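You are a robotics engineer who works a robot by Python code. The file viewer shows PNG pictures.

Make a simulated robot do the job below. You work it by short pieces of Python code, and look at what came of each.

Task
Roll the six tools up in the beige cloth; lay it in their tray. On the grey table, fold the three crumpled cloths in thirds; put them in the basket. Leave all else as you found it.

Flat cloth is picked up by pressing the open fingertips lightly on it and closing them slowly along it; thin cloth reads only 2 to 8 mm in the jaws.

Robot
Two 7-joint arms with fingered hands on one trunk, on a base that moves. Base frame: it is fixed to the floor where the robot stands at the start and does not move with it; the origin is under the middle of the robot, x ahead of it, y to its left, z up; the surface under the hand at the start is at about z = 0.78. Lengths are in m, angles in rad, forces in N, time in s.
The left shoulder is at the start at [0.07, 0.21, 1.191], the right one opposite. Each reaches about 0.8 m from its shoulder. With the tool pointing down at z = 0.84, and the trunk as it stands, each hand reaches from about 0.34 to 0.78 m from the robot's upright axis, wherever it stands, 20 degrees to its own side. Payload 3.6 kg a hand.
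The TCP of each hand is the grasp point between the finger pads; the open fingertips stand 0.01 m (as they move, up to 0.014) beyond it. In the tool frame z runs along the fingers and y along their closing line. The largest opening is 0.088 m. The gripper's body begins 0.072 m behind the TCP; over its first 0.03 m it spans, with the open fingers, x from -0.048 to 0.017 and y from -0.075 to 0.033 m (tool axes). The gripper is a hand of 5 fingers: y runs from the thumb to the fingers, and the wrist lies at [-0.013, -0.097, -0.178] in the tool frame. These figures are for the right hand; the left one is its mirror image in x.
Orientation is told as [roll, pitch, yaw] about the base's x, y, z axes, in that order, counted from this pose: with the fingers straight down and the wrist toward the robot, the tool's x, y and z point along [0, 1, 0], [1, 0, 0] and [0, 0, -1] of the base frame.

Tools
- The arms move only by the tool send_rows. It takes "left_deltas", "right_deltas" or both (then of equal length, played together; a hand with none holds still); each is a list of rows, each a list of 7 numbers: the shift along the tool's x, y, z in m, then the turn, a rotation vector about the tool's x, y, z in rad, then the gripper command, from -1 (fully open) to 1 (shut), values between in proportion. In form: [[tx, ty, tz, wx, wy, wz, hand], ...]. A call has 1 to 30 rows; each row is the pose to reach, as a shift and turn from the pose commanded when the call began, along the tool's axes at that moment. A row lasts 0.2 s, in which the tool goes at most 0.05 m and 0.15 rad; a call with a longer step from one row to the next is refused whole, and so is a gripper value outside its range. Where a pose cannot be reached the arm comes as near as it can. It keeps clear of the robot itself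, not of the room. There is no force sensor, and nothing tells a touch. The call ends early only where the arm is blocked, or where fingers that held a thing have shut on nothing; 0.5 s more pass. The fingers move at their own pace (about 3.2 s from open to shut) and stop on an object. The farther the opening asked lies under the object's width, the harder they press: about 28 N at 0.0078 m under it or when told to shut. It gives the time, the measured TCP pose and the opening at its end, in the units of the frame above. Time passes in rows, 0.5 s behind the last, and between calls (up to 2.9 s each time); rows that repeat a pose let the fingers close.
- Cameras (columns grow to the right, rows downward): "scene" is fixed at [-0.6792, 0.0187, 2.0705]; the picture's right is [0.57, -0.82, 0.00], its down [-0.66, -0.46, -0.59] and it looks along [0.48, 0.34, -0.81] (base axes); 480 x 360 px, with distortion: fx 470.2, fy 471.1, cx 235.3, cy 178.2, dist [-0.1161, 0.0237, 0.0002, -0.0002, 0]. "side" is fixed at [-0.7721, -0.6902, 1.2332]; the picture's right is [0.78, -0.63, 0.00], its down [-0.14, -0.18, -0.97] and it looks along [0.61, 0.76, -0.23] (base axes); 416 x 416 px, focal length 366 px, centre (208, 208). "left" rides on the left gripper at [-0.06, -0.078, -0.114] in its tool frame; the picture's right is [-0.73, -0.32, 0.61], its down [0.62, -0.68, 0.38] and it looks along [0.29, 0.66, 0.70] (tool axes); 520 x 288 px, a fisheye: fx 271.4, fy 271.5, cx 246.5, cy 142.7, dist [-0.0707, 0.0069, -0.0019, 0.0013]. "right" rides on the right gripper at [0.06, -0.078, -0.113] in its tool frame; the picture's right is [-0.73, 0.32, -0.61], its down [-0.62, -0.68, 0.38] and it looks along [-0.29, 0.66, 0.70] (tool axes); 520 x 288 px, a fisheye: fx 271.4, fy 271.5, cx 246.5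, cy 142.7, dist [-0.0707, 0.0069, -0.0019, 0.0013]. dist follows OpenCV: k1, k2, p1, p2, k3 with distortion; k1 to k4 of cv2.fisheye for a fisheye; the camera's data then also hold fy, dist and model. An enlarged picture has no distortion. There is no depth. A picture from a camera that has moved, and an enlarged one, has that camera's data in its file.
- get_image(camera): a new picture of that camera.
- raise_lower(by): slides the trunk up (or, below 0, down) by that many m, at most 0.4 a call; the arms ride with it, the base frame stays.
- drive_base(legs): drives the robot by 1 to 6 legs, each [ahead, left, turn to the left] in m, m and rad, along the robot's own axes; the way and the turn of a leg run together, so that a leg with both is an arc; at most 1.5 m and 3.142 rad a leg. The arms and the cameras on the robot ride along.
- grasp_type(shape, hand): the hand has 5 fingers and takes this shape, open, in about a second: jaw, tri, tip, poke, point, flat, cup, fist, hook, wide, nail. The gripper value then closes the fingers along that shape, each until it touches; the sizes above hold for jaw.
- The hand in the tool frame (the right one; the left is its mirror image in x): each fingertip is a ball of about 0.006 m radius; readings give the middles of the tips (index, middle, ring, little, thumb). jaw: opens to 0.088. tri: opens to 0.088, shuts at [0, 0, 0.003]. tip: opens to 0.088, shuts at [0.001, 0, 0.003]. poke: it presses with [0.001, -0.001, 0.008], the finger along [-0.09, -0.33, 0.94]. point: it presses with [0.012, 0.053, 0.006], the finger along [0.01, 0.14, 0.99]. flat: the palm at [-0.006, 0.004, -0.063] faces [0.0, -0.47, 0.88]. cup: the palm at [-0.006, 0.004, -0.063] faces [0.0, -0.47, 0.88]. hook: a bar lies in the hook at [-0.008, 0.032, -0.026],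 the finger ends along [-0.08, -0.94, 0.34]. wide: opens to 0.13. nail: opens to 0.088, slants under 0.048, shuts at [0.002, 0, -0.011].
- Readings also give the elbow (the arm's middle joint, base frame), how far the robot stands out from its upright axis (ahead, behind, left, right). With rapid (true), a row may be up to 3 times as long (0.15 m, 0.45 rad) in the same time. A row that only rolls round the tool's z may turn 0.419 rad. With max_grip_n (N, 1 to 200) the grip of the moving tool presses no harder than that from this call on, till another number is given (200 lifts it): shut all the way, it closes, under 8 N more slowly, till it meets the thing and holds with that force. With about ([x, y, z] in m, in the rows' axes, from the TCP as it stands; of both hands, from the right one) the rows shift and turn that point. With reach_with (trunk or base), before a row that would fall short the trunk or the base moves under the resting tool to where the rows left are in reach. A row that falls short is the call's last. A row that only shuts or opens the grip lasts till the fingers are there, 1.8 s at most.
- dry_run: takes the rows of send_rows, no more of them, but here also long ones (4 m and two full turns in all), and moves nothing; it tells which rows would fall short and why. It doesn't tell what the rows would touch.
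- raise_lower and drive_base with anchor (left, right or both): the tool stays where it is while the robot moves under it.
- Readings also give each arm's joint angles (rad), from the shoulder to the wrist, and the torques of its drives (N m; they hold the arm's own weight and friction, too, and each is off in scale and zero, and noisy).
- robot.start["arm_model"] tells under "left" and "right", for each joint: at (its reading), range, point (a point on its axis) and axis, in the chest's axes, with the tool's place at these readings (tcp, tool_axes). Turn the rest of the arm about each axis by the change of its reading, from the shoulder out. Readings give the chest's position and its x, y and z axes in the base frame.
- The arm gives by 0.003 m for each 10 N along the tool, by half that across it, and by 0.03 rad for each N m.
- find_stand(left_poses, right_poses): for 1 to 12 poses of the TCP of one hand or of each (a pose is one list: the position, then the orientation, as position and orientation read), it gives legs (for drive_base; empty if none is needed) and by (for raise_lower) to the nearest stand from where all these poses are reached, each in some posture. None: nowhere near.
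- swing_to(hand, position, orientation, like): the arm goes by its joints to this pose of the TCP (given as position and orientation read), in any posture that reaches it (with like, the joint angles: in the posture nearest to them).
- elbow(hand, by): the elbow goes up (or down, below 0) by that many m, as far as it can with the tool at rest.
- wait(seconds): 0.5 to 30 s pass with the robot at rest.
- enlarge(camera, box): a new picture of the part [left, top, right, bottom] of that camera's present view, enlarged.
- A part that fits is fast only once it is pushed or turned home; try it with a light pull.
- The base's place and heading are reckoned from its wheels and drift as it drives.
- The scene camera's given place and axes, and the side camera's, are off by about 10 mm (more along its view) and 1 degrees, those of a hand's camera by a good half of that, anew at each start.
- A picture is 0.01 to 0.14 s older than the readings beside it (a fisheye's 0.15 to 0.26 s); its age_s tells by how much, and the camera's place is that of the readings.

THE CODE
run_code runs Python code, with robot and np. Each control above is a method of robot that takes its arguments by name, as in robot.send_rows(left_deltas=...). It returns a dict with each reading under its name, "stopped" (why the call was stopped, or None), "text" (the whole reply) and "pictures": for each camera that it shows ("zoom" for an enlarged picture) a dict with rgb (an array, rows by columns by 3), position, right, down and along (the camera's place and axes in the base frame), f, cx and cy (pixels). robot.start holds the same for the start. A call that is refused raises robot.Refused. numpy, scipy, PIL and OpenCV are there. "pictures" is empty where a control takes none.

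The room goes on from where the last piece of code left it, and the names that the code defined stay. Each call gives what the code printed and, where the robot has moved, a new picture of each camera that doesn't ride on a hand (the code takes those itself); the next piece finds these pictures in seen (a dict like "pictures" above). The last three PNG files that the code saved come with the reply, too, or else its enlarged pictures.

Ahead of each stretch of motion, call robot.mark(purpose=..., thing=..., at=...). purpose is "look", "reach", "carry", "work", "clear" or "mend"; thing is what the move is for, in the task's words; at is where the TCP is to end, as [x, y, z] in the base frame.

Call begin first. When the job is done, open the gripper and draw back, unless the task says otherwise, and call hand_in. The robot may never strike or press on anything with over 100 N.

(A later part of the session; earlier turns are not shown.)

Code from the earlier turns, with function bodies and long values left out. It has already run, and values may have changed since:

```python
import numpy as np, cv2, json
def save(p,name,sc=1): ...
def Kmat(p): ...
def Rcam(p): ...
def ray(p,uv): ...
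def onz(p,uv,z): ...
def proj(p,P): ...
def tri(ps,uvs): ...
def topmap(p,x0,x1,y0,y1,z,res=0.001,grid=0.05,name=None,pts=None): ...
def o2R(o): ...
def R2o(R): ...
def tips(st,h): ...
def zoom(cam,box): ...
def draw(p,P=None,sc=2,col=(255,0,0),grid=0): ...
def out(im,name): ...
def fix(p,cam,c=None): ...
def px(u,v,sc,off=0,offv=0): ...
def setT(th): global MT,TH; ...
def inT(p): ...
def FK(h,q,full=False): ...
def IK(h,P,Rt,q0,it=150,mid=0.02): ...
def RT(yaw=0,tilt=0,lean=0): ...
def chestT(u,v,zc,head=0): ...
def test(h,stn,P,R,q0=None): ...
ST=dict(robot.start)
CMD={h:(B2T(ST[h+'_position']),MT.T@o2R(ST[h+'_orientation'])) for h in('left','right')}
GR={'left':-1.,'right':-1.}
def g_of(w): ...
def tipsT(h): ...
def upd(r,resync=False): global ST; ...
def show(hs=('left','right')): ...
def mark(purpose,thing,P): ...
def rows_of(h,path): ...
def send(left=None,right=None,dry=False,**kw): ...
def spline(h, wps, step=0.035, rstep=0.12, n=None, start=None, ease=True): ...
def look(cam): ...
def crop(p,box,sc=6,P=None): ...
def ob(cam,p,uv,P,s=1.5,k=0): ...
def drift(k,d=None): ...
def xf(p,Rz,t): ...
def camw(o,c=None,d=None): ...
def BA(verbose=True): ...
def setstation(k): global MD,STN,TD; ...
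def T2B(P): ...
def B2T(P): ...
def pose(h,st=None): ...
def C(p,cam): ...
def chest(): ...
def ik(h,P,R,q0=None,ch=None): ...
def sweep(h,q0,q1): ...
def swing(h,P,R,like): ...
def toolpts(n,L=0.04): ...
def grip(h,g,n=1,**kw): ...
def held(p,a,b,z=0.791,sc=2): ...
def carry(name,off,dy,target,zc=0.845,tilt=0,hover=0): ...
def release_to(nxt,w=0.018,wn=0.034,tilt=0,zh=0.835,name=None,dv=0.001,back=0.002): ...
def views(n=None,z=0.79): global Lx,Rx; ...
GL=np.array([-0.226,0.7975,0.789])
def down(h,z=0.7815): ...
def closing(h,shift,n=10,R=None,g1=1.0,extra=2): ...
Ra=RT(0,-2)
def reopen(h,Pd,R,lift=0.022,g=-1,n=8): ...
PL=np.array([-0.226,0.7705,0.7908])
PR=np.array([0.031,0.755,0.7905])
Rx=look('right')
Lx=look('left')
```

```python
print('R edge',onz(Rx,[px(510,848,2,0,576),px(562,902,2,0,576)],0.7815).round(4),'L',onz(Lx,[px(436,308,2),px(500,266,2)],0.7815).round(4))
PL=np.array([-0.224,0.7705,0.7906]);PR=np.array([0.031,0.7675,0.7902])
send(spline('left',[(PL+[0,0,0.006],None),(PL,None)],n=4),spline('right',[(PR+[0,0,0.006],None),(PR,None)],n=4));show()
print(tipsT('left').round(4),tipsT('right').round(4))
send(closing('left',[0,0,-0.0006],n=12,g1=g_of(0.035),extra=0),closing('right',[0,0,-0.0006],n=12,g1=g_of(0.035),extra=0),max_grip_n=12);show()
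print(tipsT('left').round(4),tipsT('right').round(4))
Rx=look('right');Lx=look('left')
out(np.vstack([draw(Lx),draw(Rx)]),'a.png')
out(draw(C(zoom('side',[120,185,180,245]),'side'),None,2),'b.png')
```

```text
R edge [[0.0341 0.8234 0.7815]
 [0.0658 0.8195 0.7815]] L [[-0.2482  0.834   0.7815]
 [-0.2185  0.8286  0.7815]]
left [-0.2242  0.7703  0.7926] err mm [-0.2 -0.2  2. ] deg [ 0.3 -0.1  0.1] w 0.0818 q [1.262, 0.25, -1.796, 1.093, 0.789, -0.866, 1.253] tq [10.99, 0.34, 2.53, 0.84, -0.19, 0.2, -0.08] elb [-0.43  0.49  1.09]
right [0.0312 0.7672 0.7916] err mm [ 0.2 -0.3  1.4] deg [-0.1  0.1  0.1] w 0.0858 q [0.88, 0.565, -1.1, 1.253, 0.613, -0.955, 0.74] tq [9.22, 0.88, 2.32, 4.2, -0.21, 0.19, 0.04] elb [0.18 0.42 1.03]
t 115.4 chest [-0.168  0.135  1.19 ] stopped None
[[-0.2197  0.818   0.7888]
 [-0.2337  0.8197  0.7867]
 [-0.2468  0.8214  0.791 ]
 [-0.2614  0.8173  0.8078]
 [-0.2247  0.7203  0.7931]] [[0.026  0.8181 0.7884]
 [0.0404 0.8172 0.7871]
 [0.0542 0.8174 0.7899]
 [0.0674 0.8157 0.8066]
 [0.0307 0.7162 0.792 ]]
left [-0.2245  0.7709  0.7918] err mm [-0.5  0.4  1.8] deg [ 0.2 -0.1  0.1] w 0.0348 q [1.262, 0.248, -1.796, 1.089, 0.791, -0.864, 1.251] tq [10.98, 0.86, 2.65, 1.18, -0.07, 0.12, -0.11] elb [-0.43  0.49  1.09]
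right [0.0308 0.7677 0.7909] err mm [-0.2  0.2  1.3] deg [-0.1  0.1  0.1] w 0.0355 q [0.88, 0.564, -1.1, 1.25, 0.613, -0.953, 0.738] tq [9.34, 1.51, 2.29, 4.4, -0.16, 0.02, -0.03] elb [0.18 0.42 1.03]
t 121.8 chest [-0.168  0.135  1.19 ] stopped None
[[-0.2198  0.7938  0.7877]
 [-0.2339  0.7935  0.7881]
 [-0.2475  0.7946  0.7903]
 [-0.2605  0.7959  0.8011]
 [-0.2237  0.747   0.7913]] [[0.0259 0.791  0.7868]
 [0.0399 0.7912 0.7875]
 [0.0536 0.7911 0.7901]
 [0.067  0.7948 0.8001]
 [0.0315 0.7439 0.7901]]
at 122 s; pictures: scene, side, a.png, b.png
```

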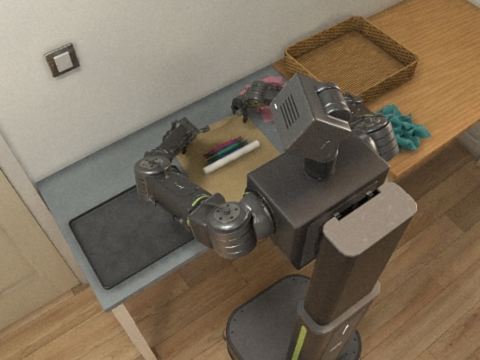

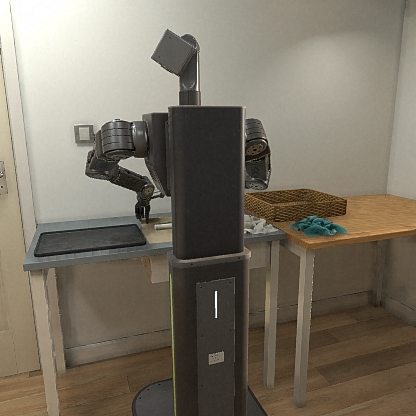

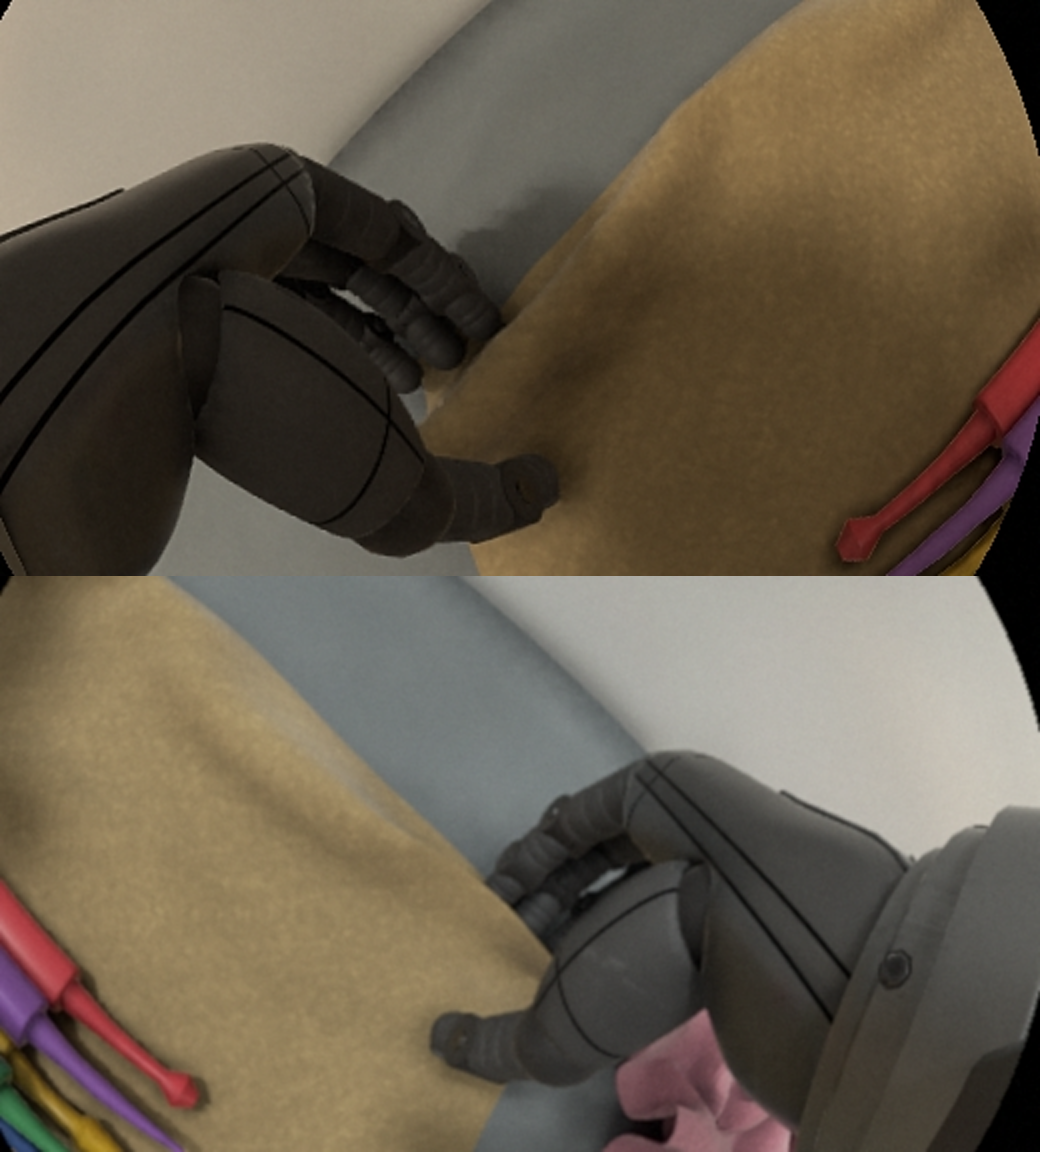

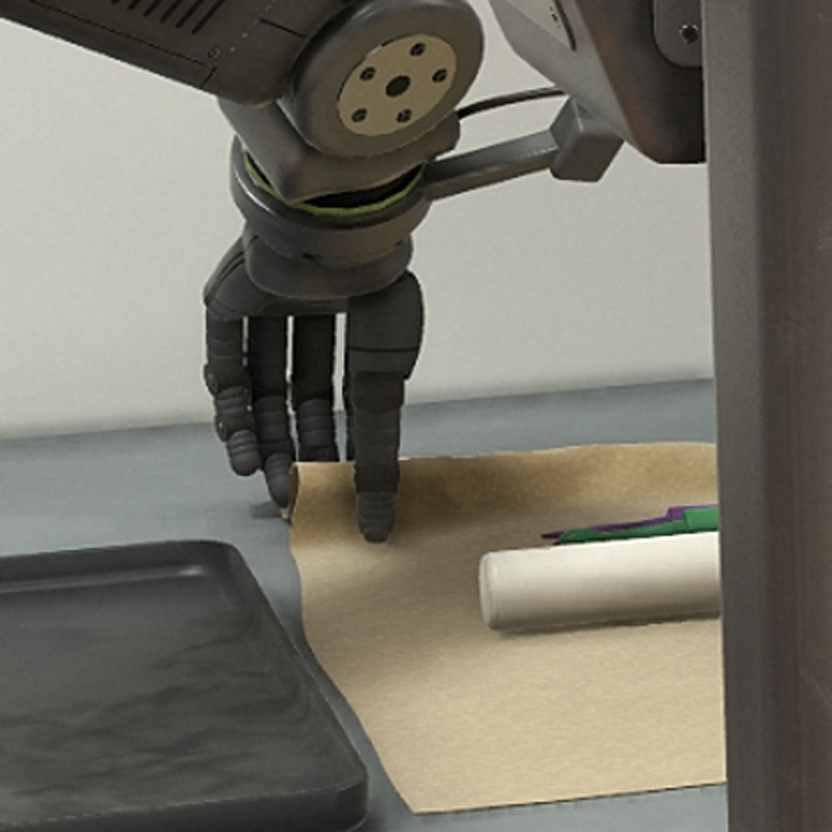

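```python
send(closing('left',[0,0.003,0.0],n=7,extra=1),closing('right',[0,0.003,0.0],n=7,extra=1),max_grip_n=12);show()
print(ST['left_fingertips'],ST['right_fingertips'])
Rx=look('right');Lx=look('left')
out(np.vstack([draw(Lx),draw(Rx)]),'a.png')
out(draw(C(zoom('side',[120,185,180,245]),'side'),None,2),'b.png')
out(draw(C(zoom('scene',[160,85,290,185]),'scene'),None,2),'c.png')
```

```text
left [-0.2246  0.7733  0.7913] err mm [-0.6 -0.2  1.3] deg [ 0.2 -0.1  0.2] w 0.0037 q [1.26, 0.241, -1.792, 1.07, 0.799, -0.857, 1.237] tq [10.99, 0.33, 2.6, 1.07, -0.16, 0.25, -0.12] elb [-0.43  0.49  1.09]
right [0.0313 0.77   0.79  ] err mm [ 0.3 -0.5  0.4] deg [-0.2  0.1  0.1] w 0.0081 q [0.883, 0.555, -1.1, 1.232, 0.618, -0.948, 0.73] tq [10.35, 1.41, 2.84, 4.79, -0.3, 0.18, -0.06] elb [0.18 0.42 1.03]
t 125.7 chest [-0.168  0.135  1.19 ] stopped None
[[-0.0065, 0.0069, 0.0026], [0.0086, 0.0075, 0.0016], [0.022, 0.0028, -0.0005], [0.0363, 0.0047, -0.01], [-0.0003, -0.0026, 0.0013]] [[0.0036, 0.0093, 0.0021], [-0.0092, 0.009, 0.0024], [-0.0224, 0.0057, 0.002], [-0.0365, 0.0073, -0.0097], [0.0013, -0.0033, 0.0]]
at 126 s; pictures: scene, side, a.png, b.png, c.png
```

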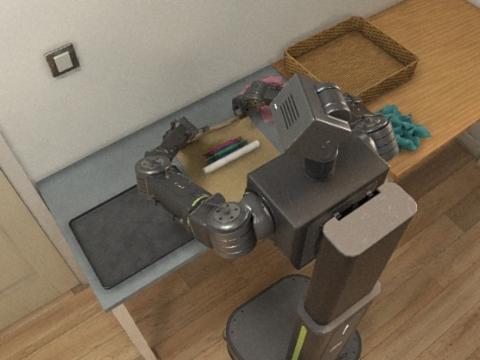

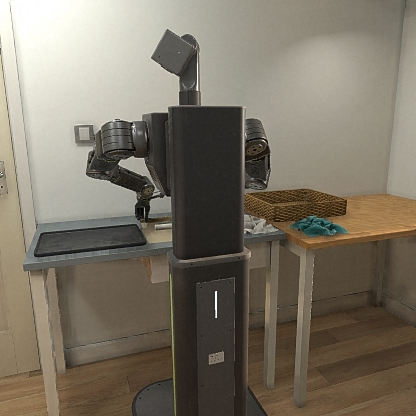

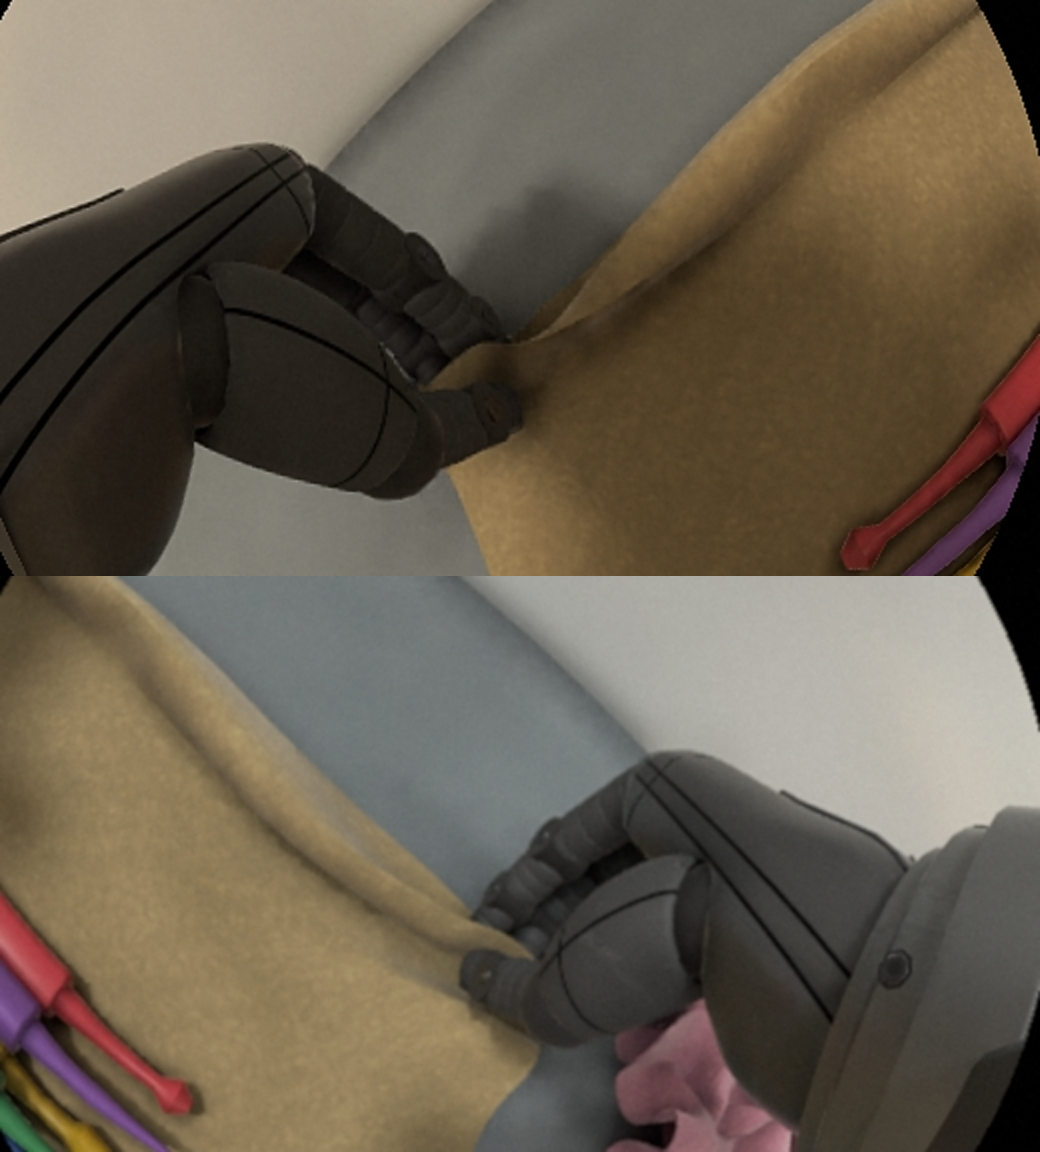

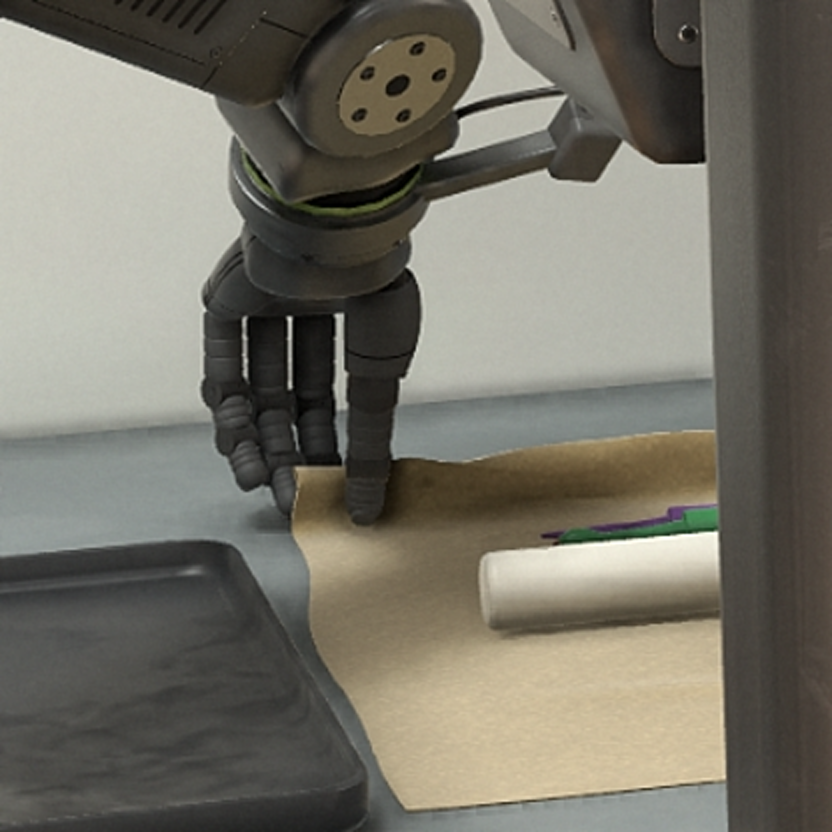

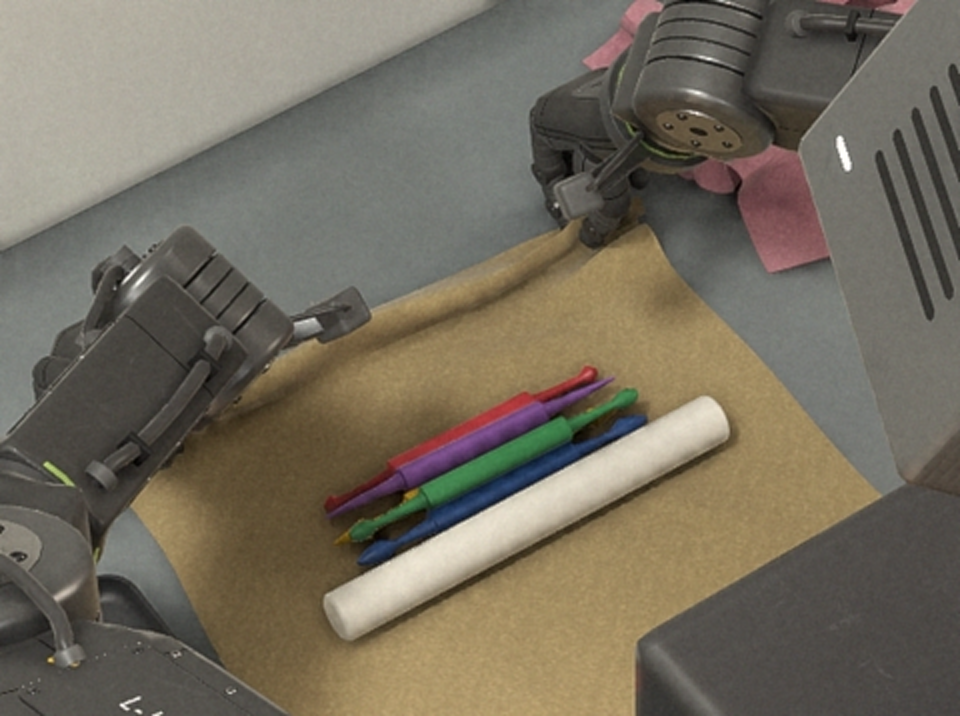

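```python
UL,UR=-0.224,0.031
def both(wps,step=0.012,ul=None,ur=None,n=None,ease=True,**kw):
    ul=UL if ul is None else ul;ur=UR if ur is None else ur
    pl=spline('left',[([ul,v,z],RT(0,t),g) for v,z,t,g in wps],step=step,n=n,ease=ease,rstep=0.08)
    pr=spline('right',[([ur,v,z],RT(0,t),g) for v,z,t,g in wps],n=len(pl),ease=ease,rstep=0.08,step=step)
    return send(pl,pr,**kw)
W=[(0.766,0.815,0,1),(0.745,0.845,4,1),(0.705,0.86,10,1),(0.665,0.85,16,1)]
print(both(W+[(0.63,0.825,22,1),(0.60,0.80,25,1)],dry=True))
mark('work','fold the edge of the beige cloth over the tools',[UL,0.61,0.80])
both(W);show()
def cviews(sb=[120,185,180,245],cb=[160,95,290,195]):
    global Lx,Rx,Sx,Dx
    Rx=look('right');Lx=look('left');Sx=C(zoom('scene',cb),'scene');Dx=C(zoom('side',sb),'side')
    out(np.vstack([draw(Lx),draw(Rx)]),'a.png')
    a=draw(Dx,None,1.7);b=draw(Sx,None,2);hh=max(a.shape[0],b.shape[0])
    out(np.hstack([np.pad(a,((0,hh-a.shape[0]),(0,0),(0,0))),np.pad(b,((0,hh-b.shape[0]),(0,0),(0,0)))]),'b.png')
cviews()
```

```text
every row is in reach
left fingertips at the last pose, as now bent (base frame): [[-0.011, 0.65, 0.801], [-0.025, 0.655, 0.802], [-0.04, 0.654, 0.802], [-0.053, 0.656, 0.812], [-0.02, 0.642, 0.798]]
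right fingertips at the last pose, as now bent (base frame): [[0.221, 0.573, 0.801], [0.233, 0.568, 0.802], [0.245, 0.56, 0.801], [0.257, 0.553, 0.812], [0.22, 0.561, 0.799]]
left [-0.2241  0.6647  0.8511] err mm [-0.1 -0.3  1.1] deg [-0.1 -0.   0.1] w 0.0033 q [1.265, 0.51, -1.861, 1.876, 0.195, -1.304, 1.775] tq [9.41, 1.74, 3.18, 2.32, -0.46, -0.1, -0.13] elb [-0.51  0.47  1.1 ]
right [0.0308 0.6651 0.8501] err mm [-0.2  0.1  0.1] deg [-0.2  0.  -0.1] w 0.0063 q [0.593, 0.901, -1.042, 1.995, 0.105, -1.063, 1.203] tq [6.52, 3.57, 3.04, 5.29, -0.59, 0.16, 0.03] elb [0.27 0.33 1.03]
t 129.5 chest [-0.168  0.135  1.191] stopped None
at 130 s; pictures: scene, side, a.png, b.png
```

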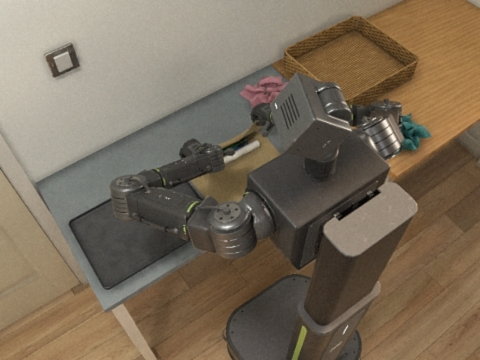

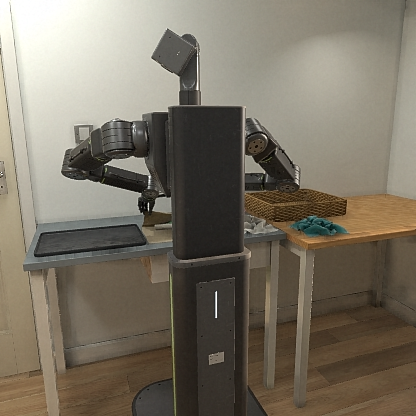

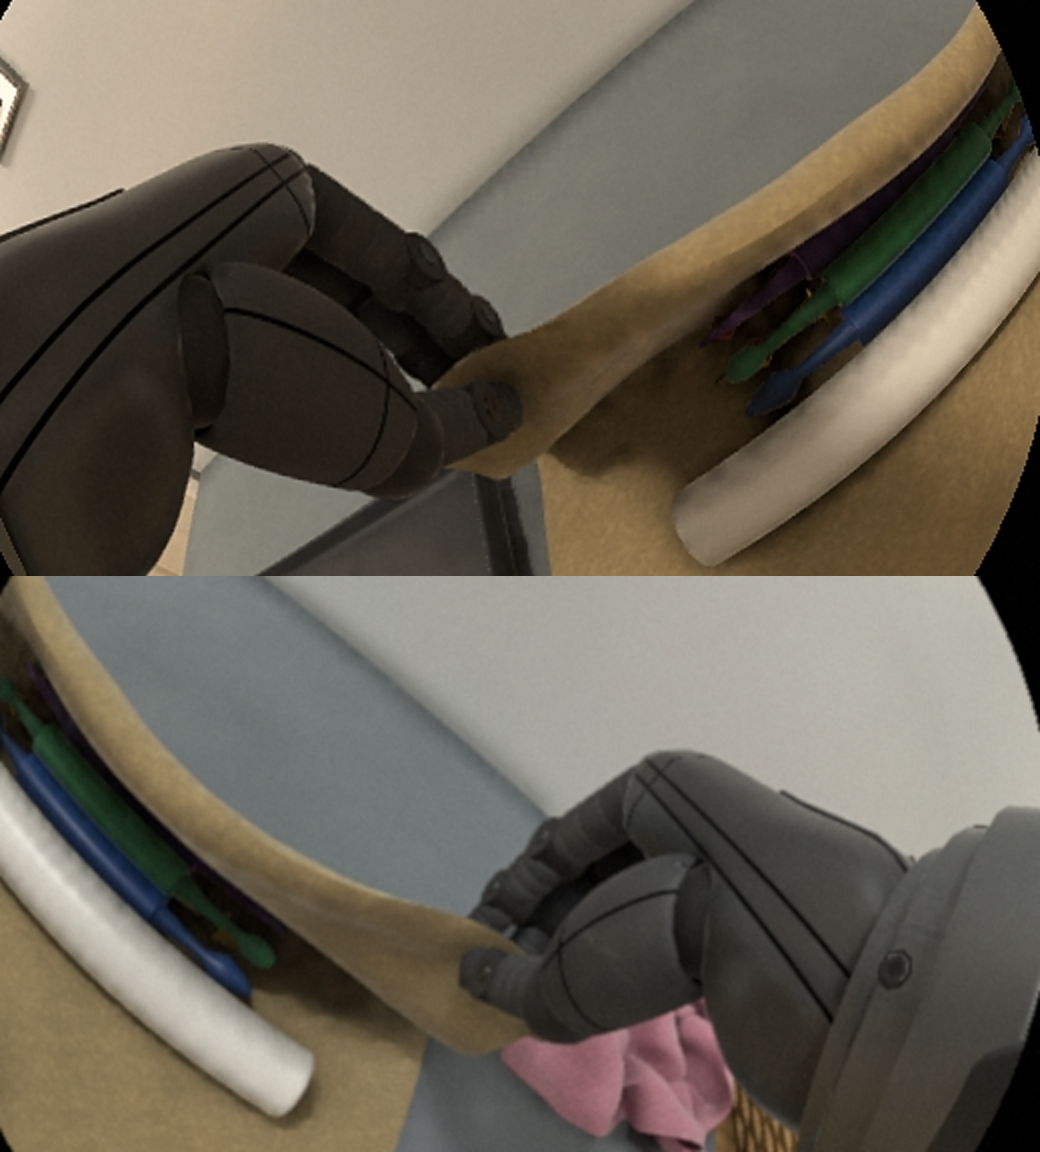

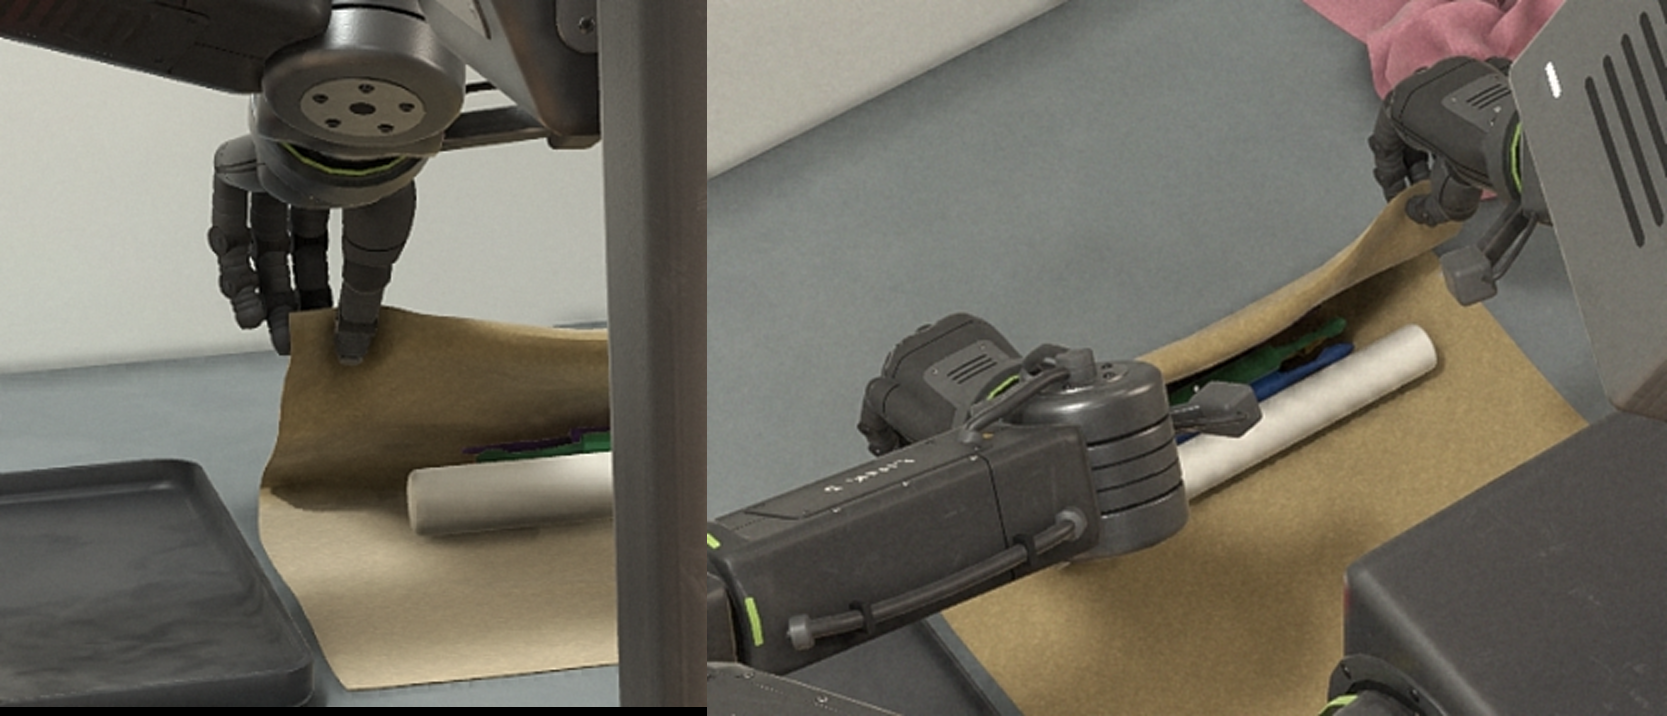

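```python
print(onz(Lx,px(697,526,2),0.794),onz(Rx,px(293,1086,2,0,576),0.794))
both([(0.642,0.836,20,1),(0.622,0.820,24,1)],step=0.009);show();cviews()
```

```text
[-0.20664691  0.63269171  0.794     ] [0.00791636 0.62784499 0.794     ]
left [-0.2241  0.6215  0.8209] err mm [-0.1 -0.5  0.9] deg [0.  0.1 0.1] w 0.0033 q [0.906, 0.555, -1.682, 1.951, -0.222, -1.415, 1.698] tq [7.67, 1.01, 2.95, 3.51, -0.55, -0.04, -0.09] elb [-0.52  0.41  1.02]
right [0.0312 0.6214 0.82  ] err mm [ 0.2 -0.6  0. ] deg [-0.3 -0.1 -0. ] w 0.0063 q [0.391, 0.944, -1.068, 2.072, -0.286, -1.019, 1.433] tq [5.68, 3.65, 2.48, 5.98, -0.54, -0.05, -0.08] elb [0.28 0.29 1.01]
t 131.9 chest [-0.168  0.134  1.19 ] stopped None
at 132 s; pictures: scene, side, a.png, b.png
```

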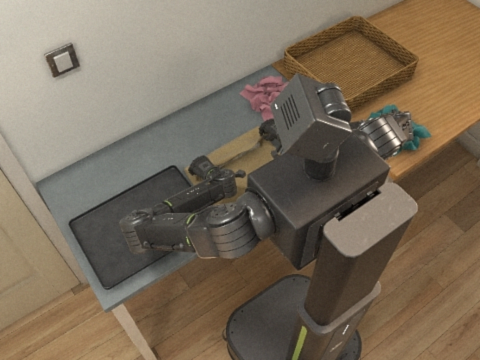

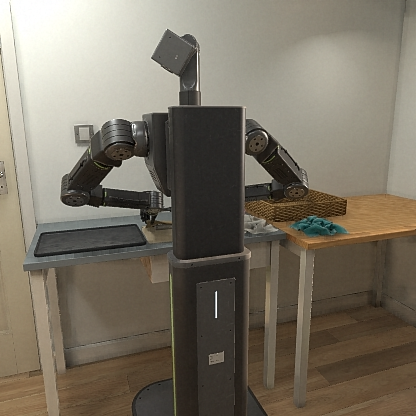

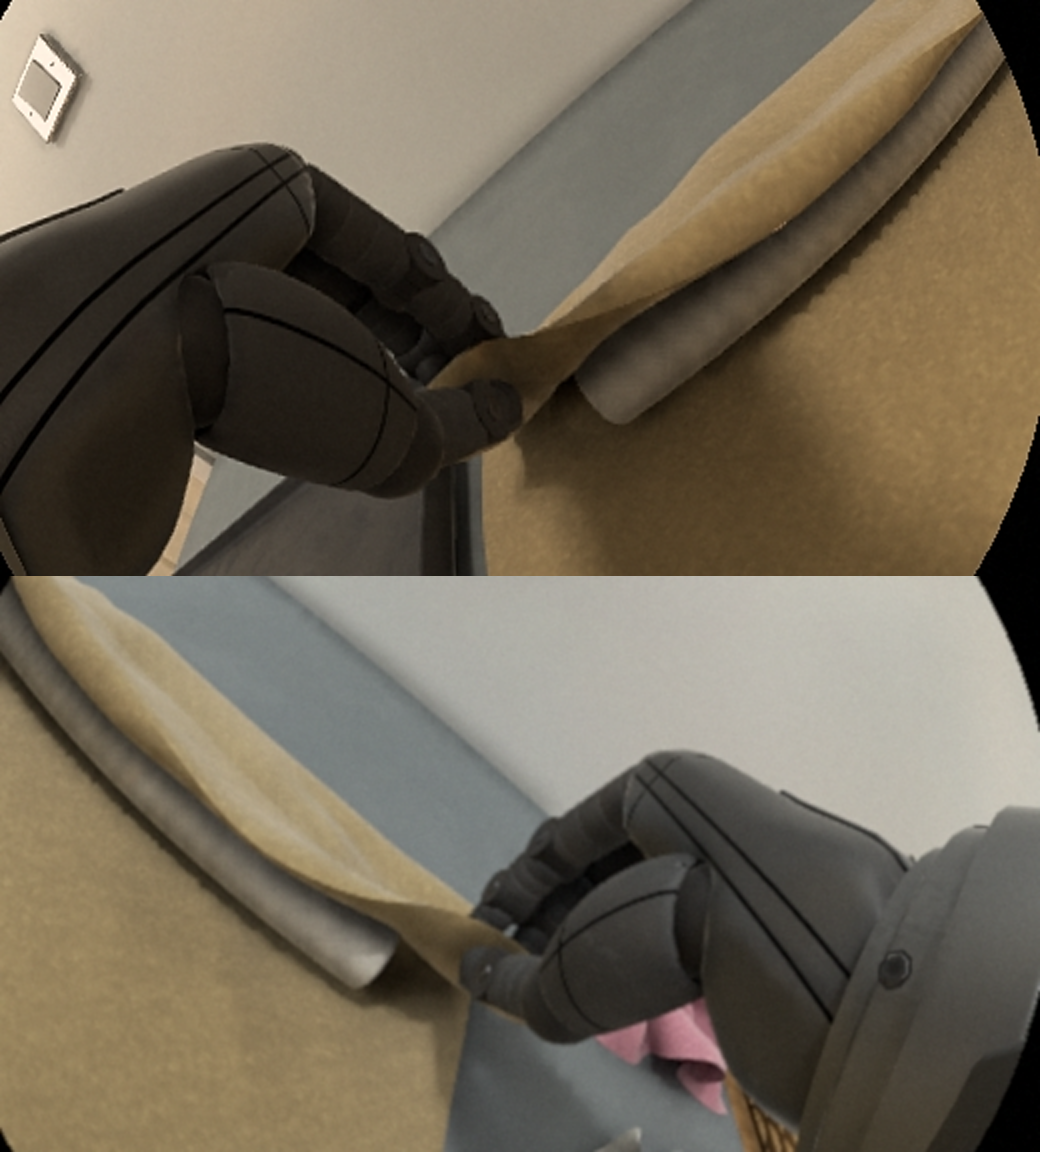

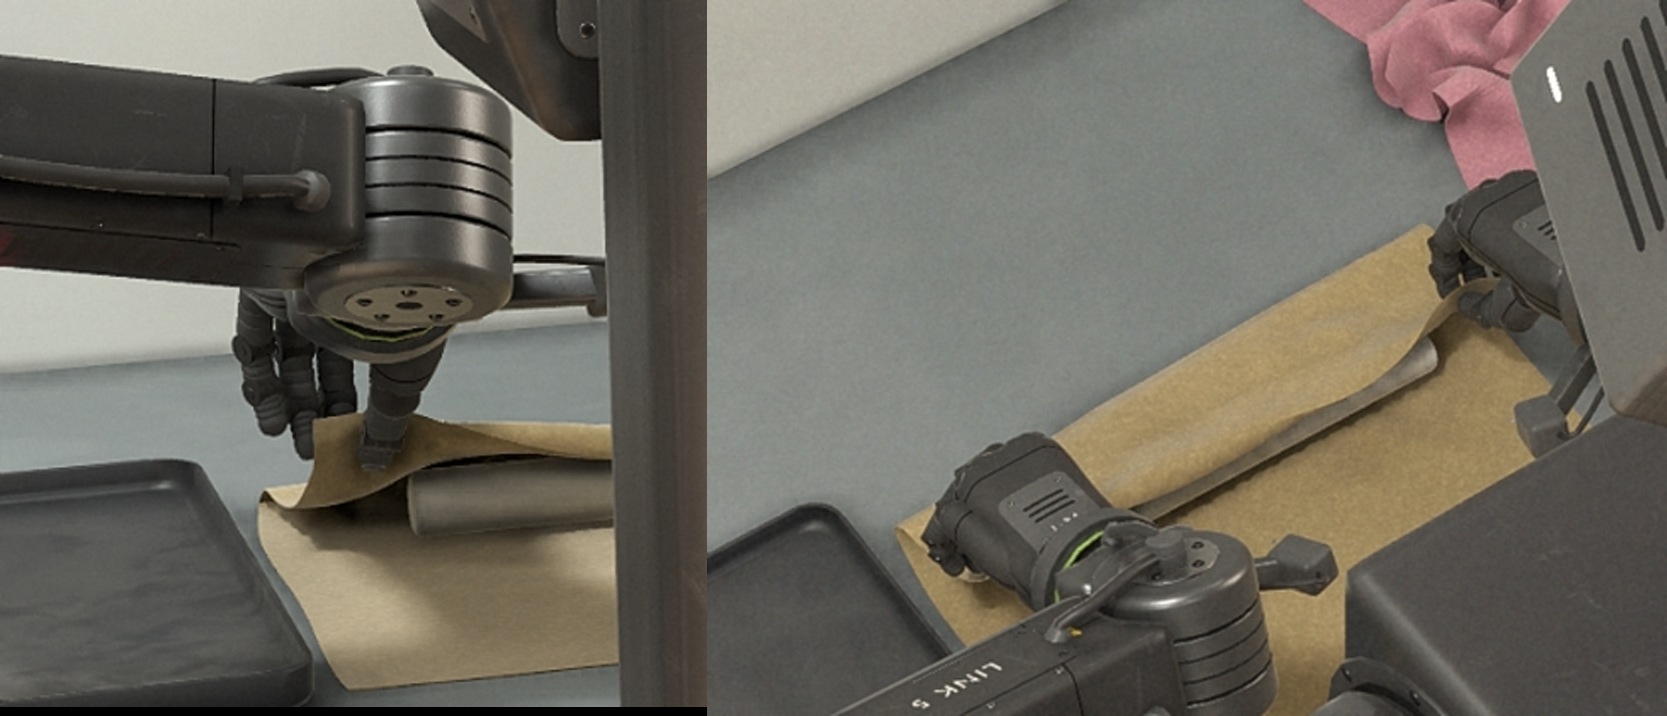

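```python
out(draw(C(zoom('scene',[195,115,275,175]),'scene'),None,2.2),'a.png')
out(draw(C(zoom('right',[20,20,260,240]),'right'),None,2),'b.png')
out(draw(C(zoom('left',[250,0,500,230]),'left'),None,2),'c.png')
```

```text
at 132 s; pictures: a.png, b.png, c.png
```

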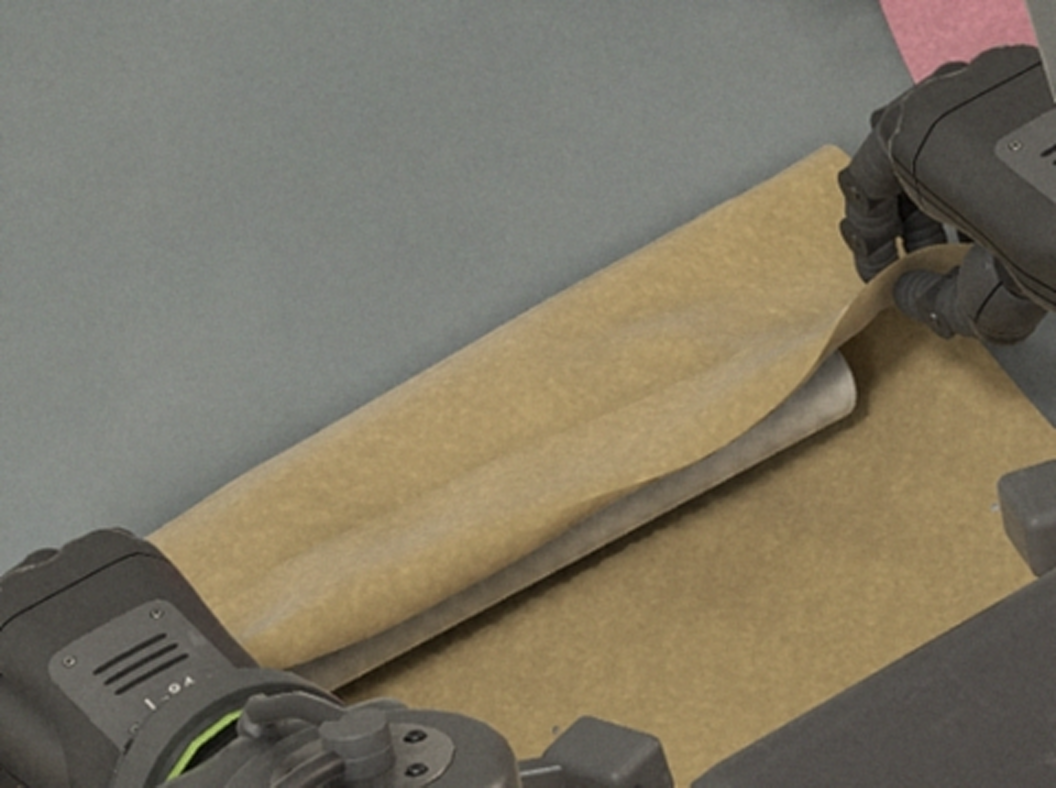

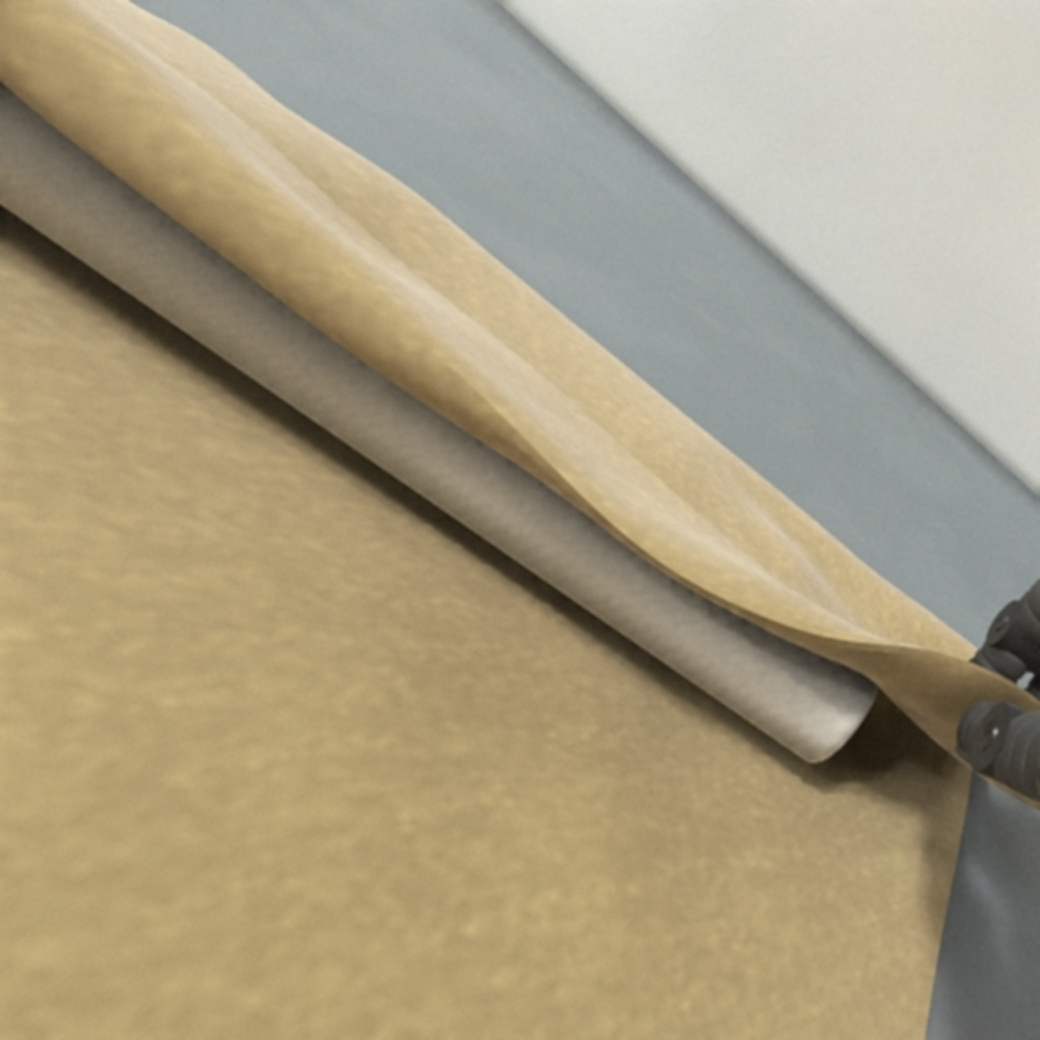

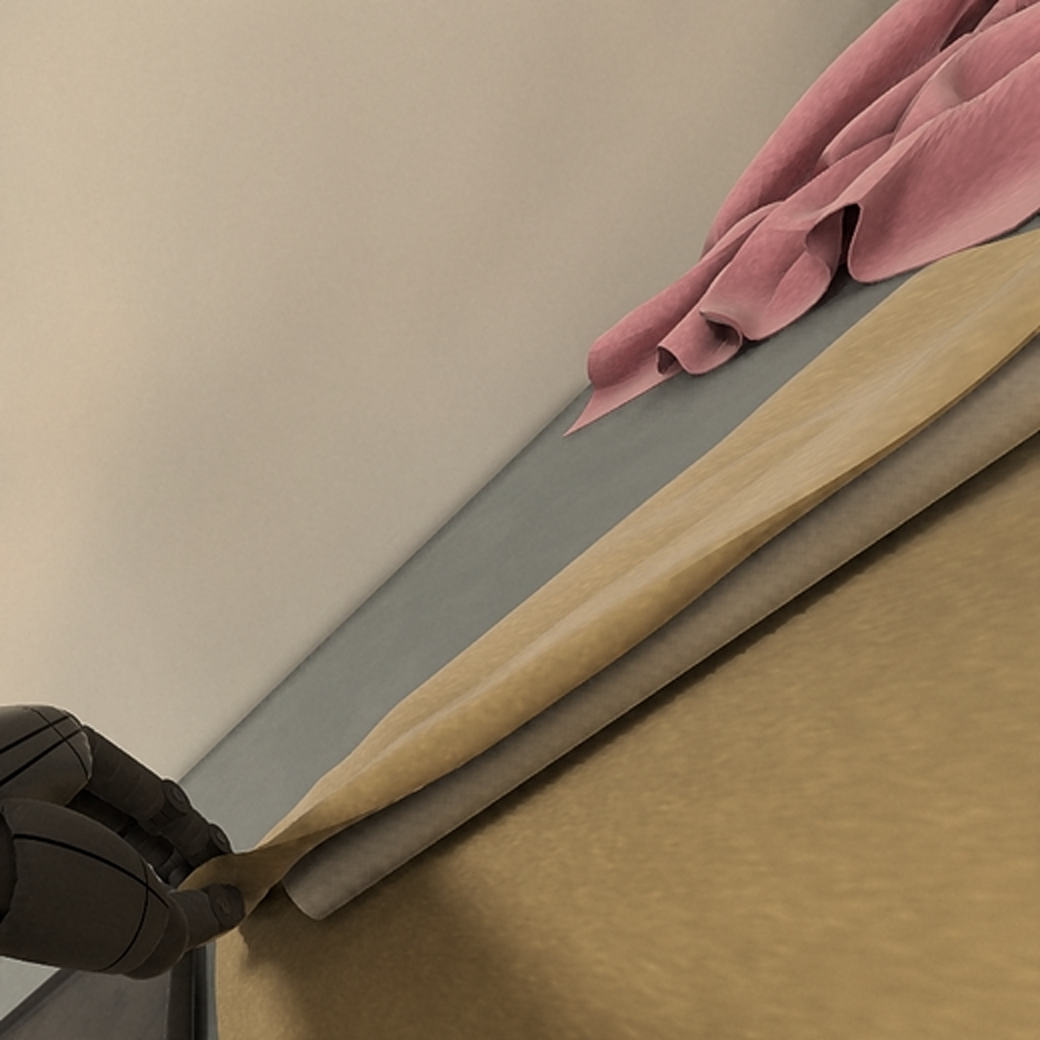

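```python
Sz=C(zoom('scene',[195,115,275,175]),'scene')
for z in(0.795,0.805): print(z,onz(Sz,[px(835,147,2.2),px(560,292,2.2),px(255,465,2.2)],z).round(3))
print('front',onz(Sz,[px(750,425,2.2),px(560,525,2.2),px(330,655,2.2)],0.81).round(3))
print('near-left corner',onz(Dx,px(345,689,1.7),0.7815))
out(draw(C(zoom('scene',[235,112,275,142]),'scene'),None,2.2),'a.png')
out(draw(C(zoom('side',[138,208,168,238]),'side'),None,2.2),'b.png')
out(draw(C(zoom('right',[170,130,300,240]),'right'),None,2),'c.png')
```

```text
0.795 [[ 0.055  0.689  0.795]
 [-0.036  0.69   0.795]
 [-0.135  0.688  0.795]]
0.805 [[ 0.049  0.682  0.805]
 [-0.041  0.683  0.805]
 [-0.139  0.681  0.805]]
front [[-0.029  0.614  0.81 ]
 [-0.088  0.615  0.81 ]
 [-0.16   0.615  0.81 ]]
near-left corner [-0.26623191  0.46096587  0.7815    ]
at 132 s; pictures: a.png, b.png, c.png
```

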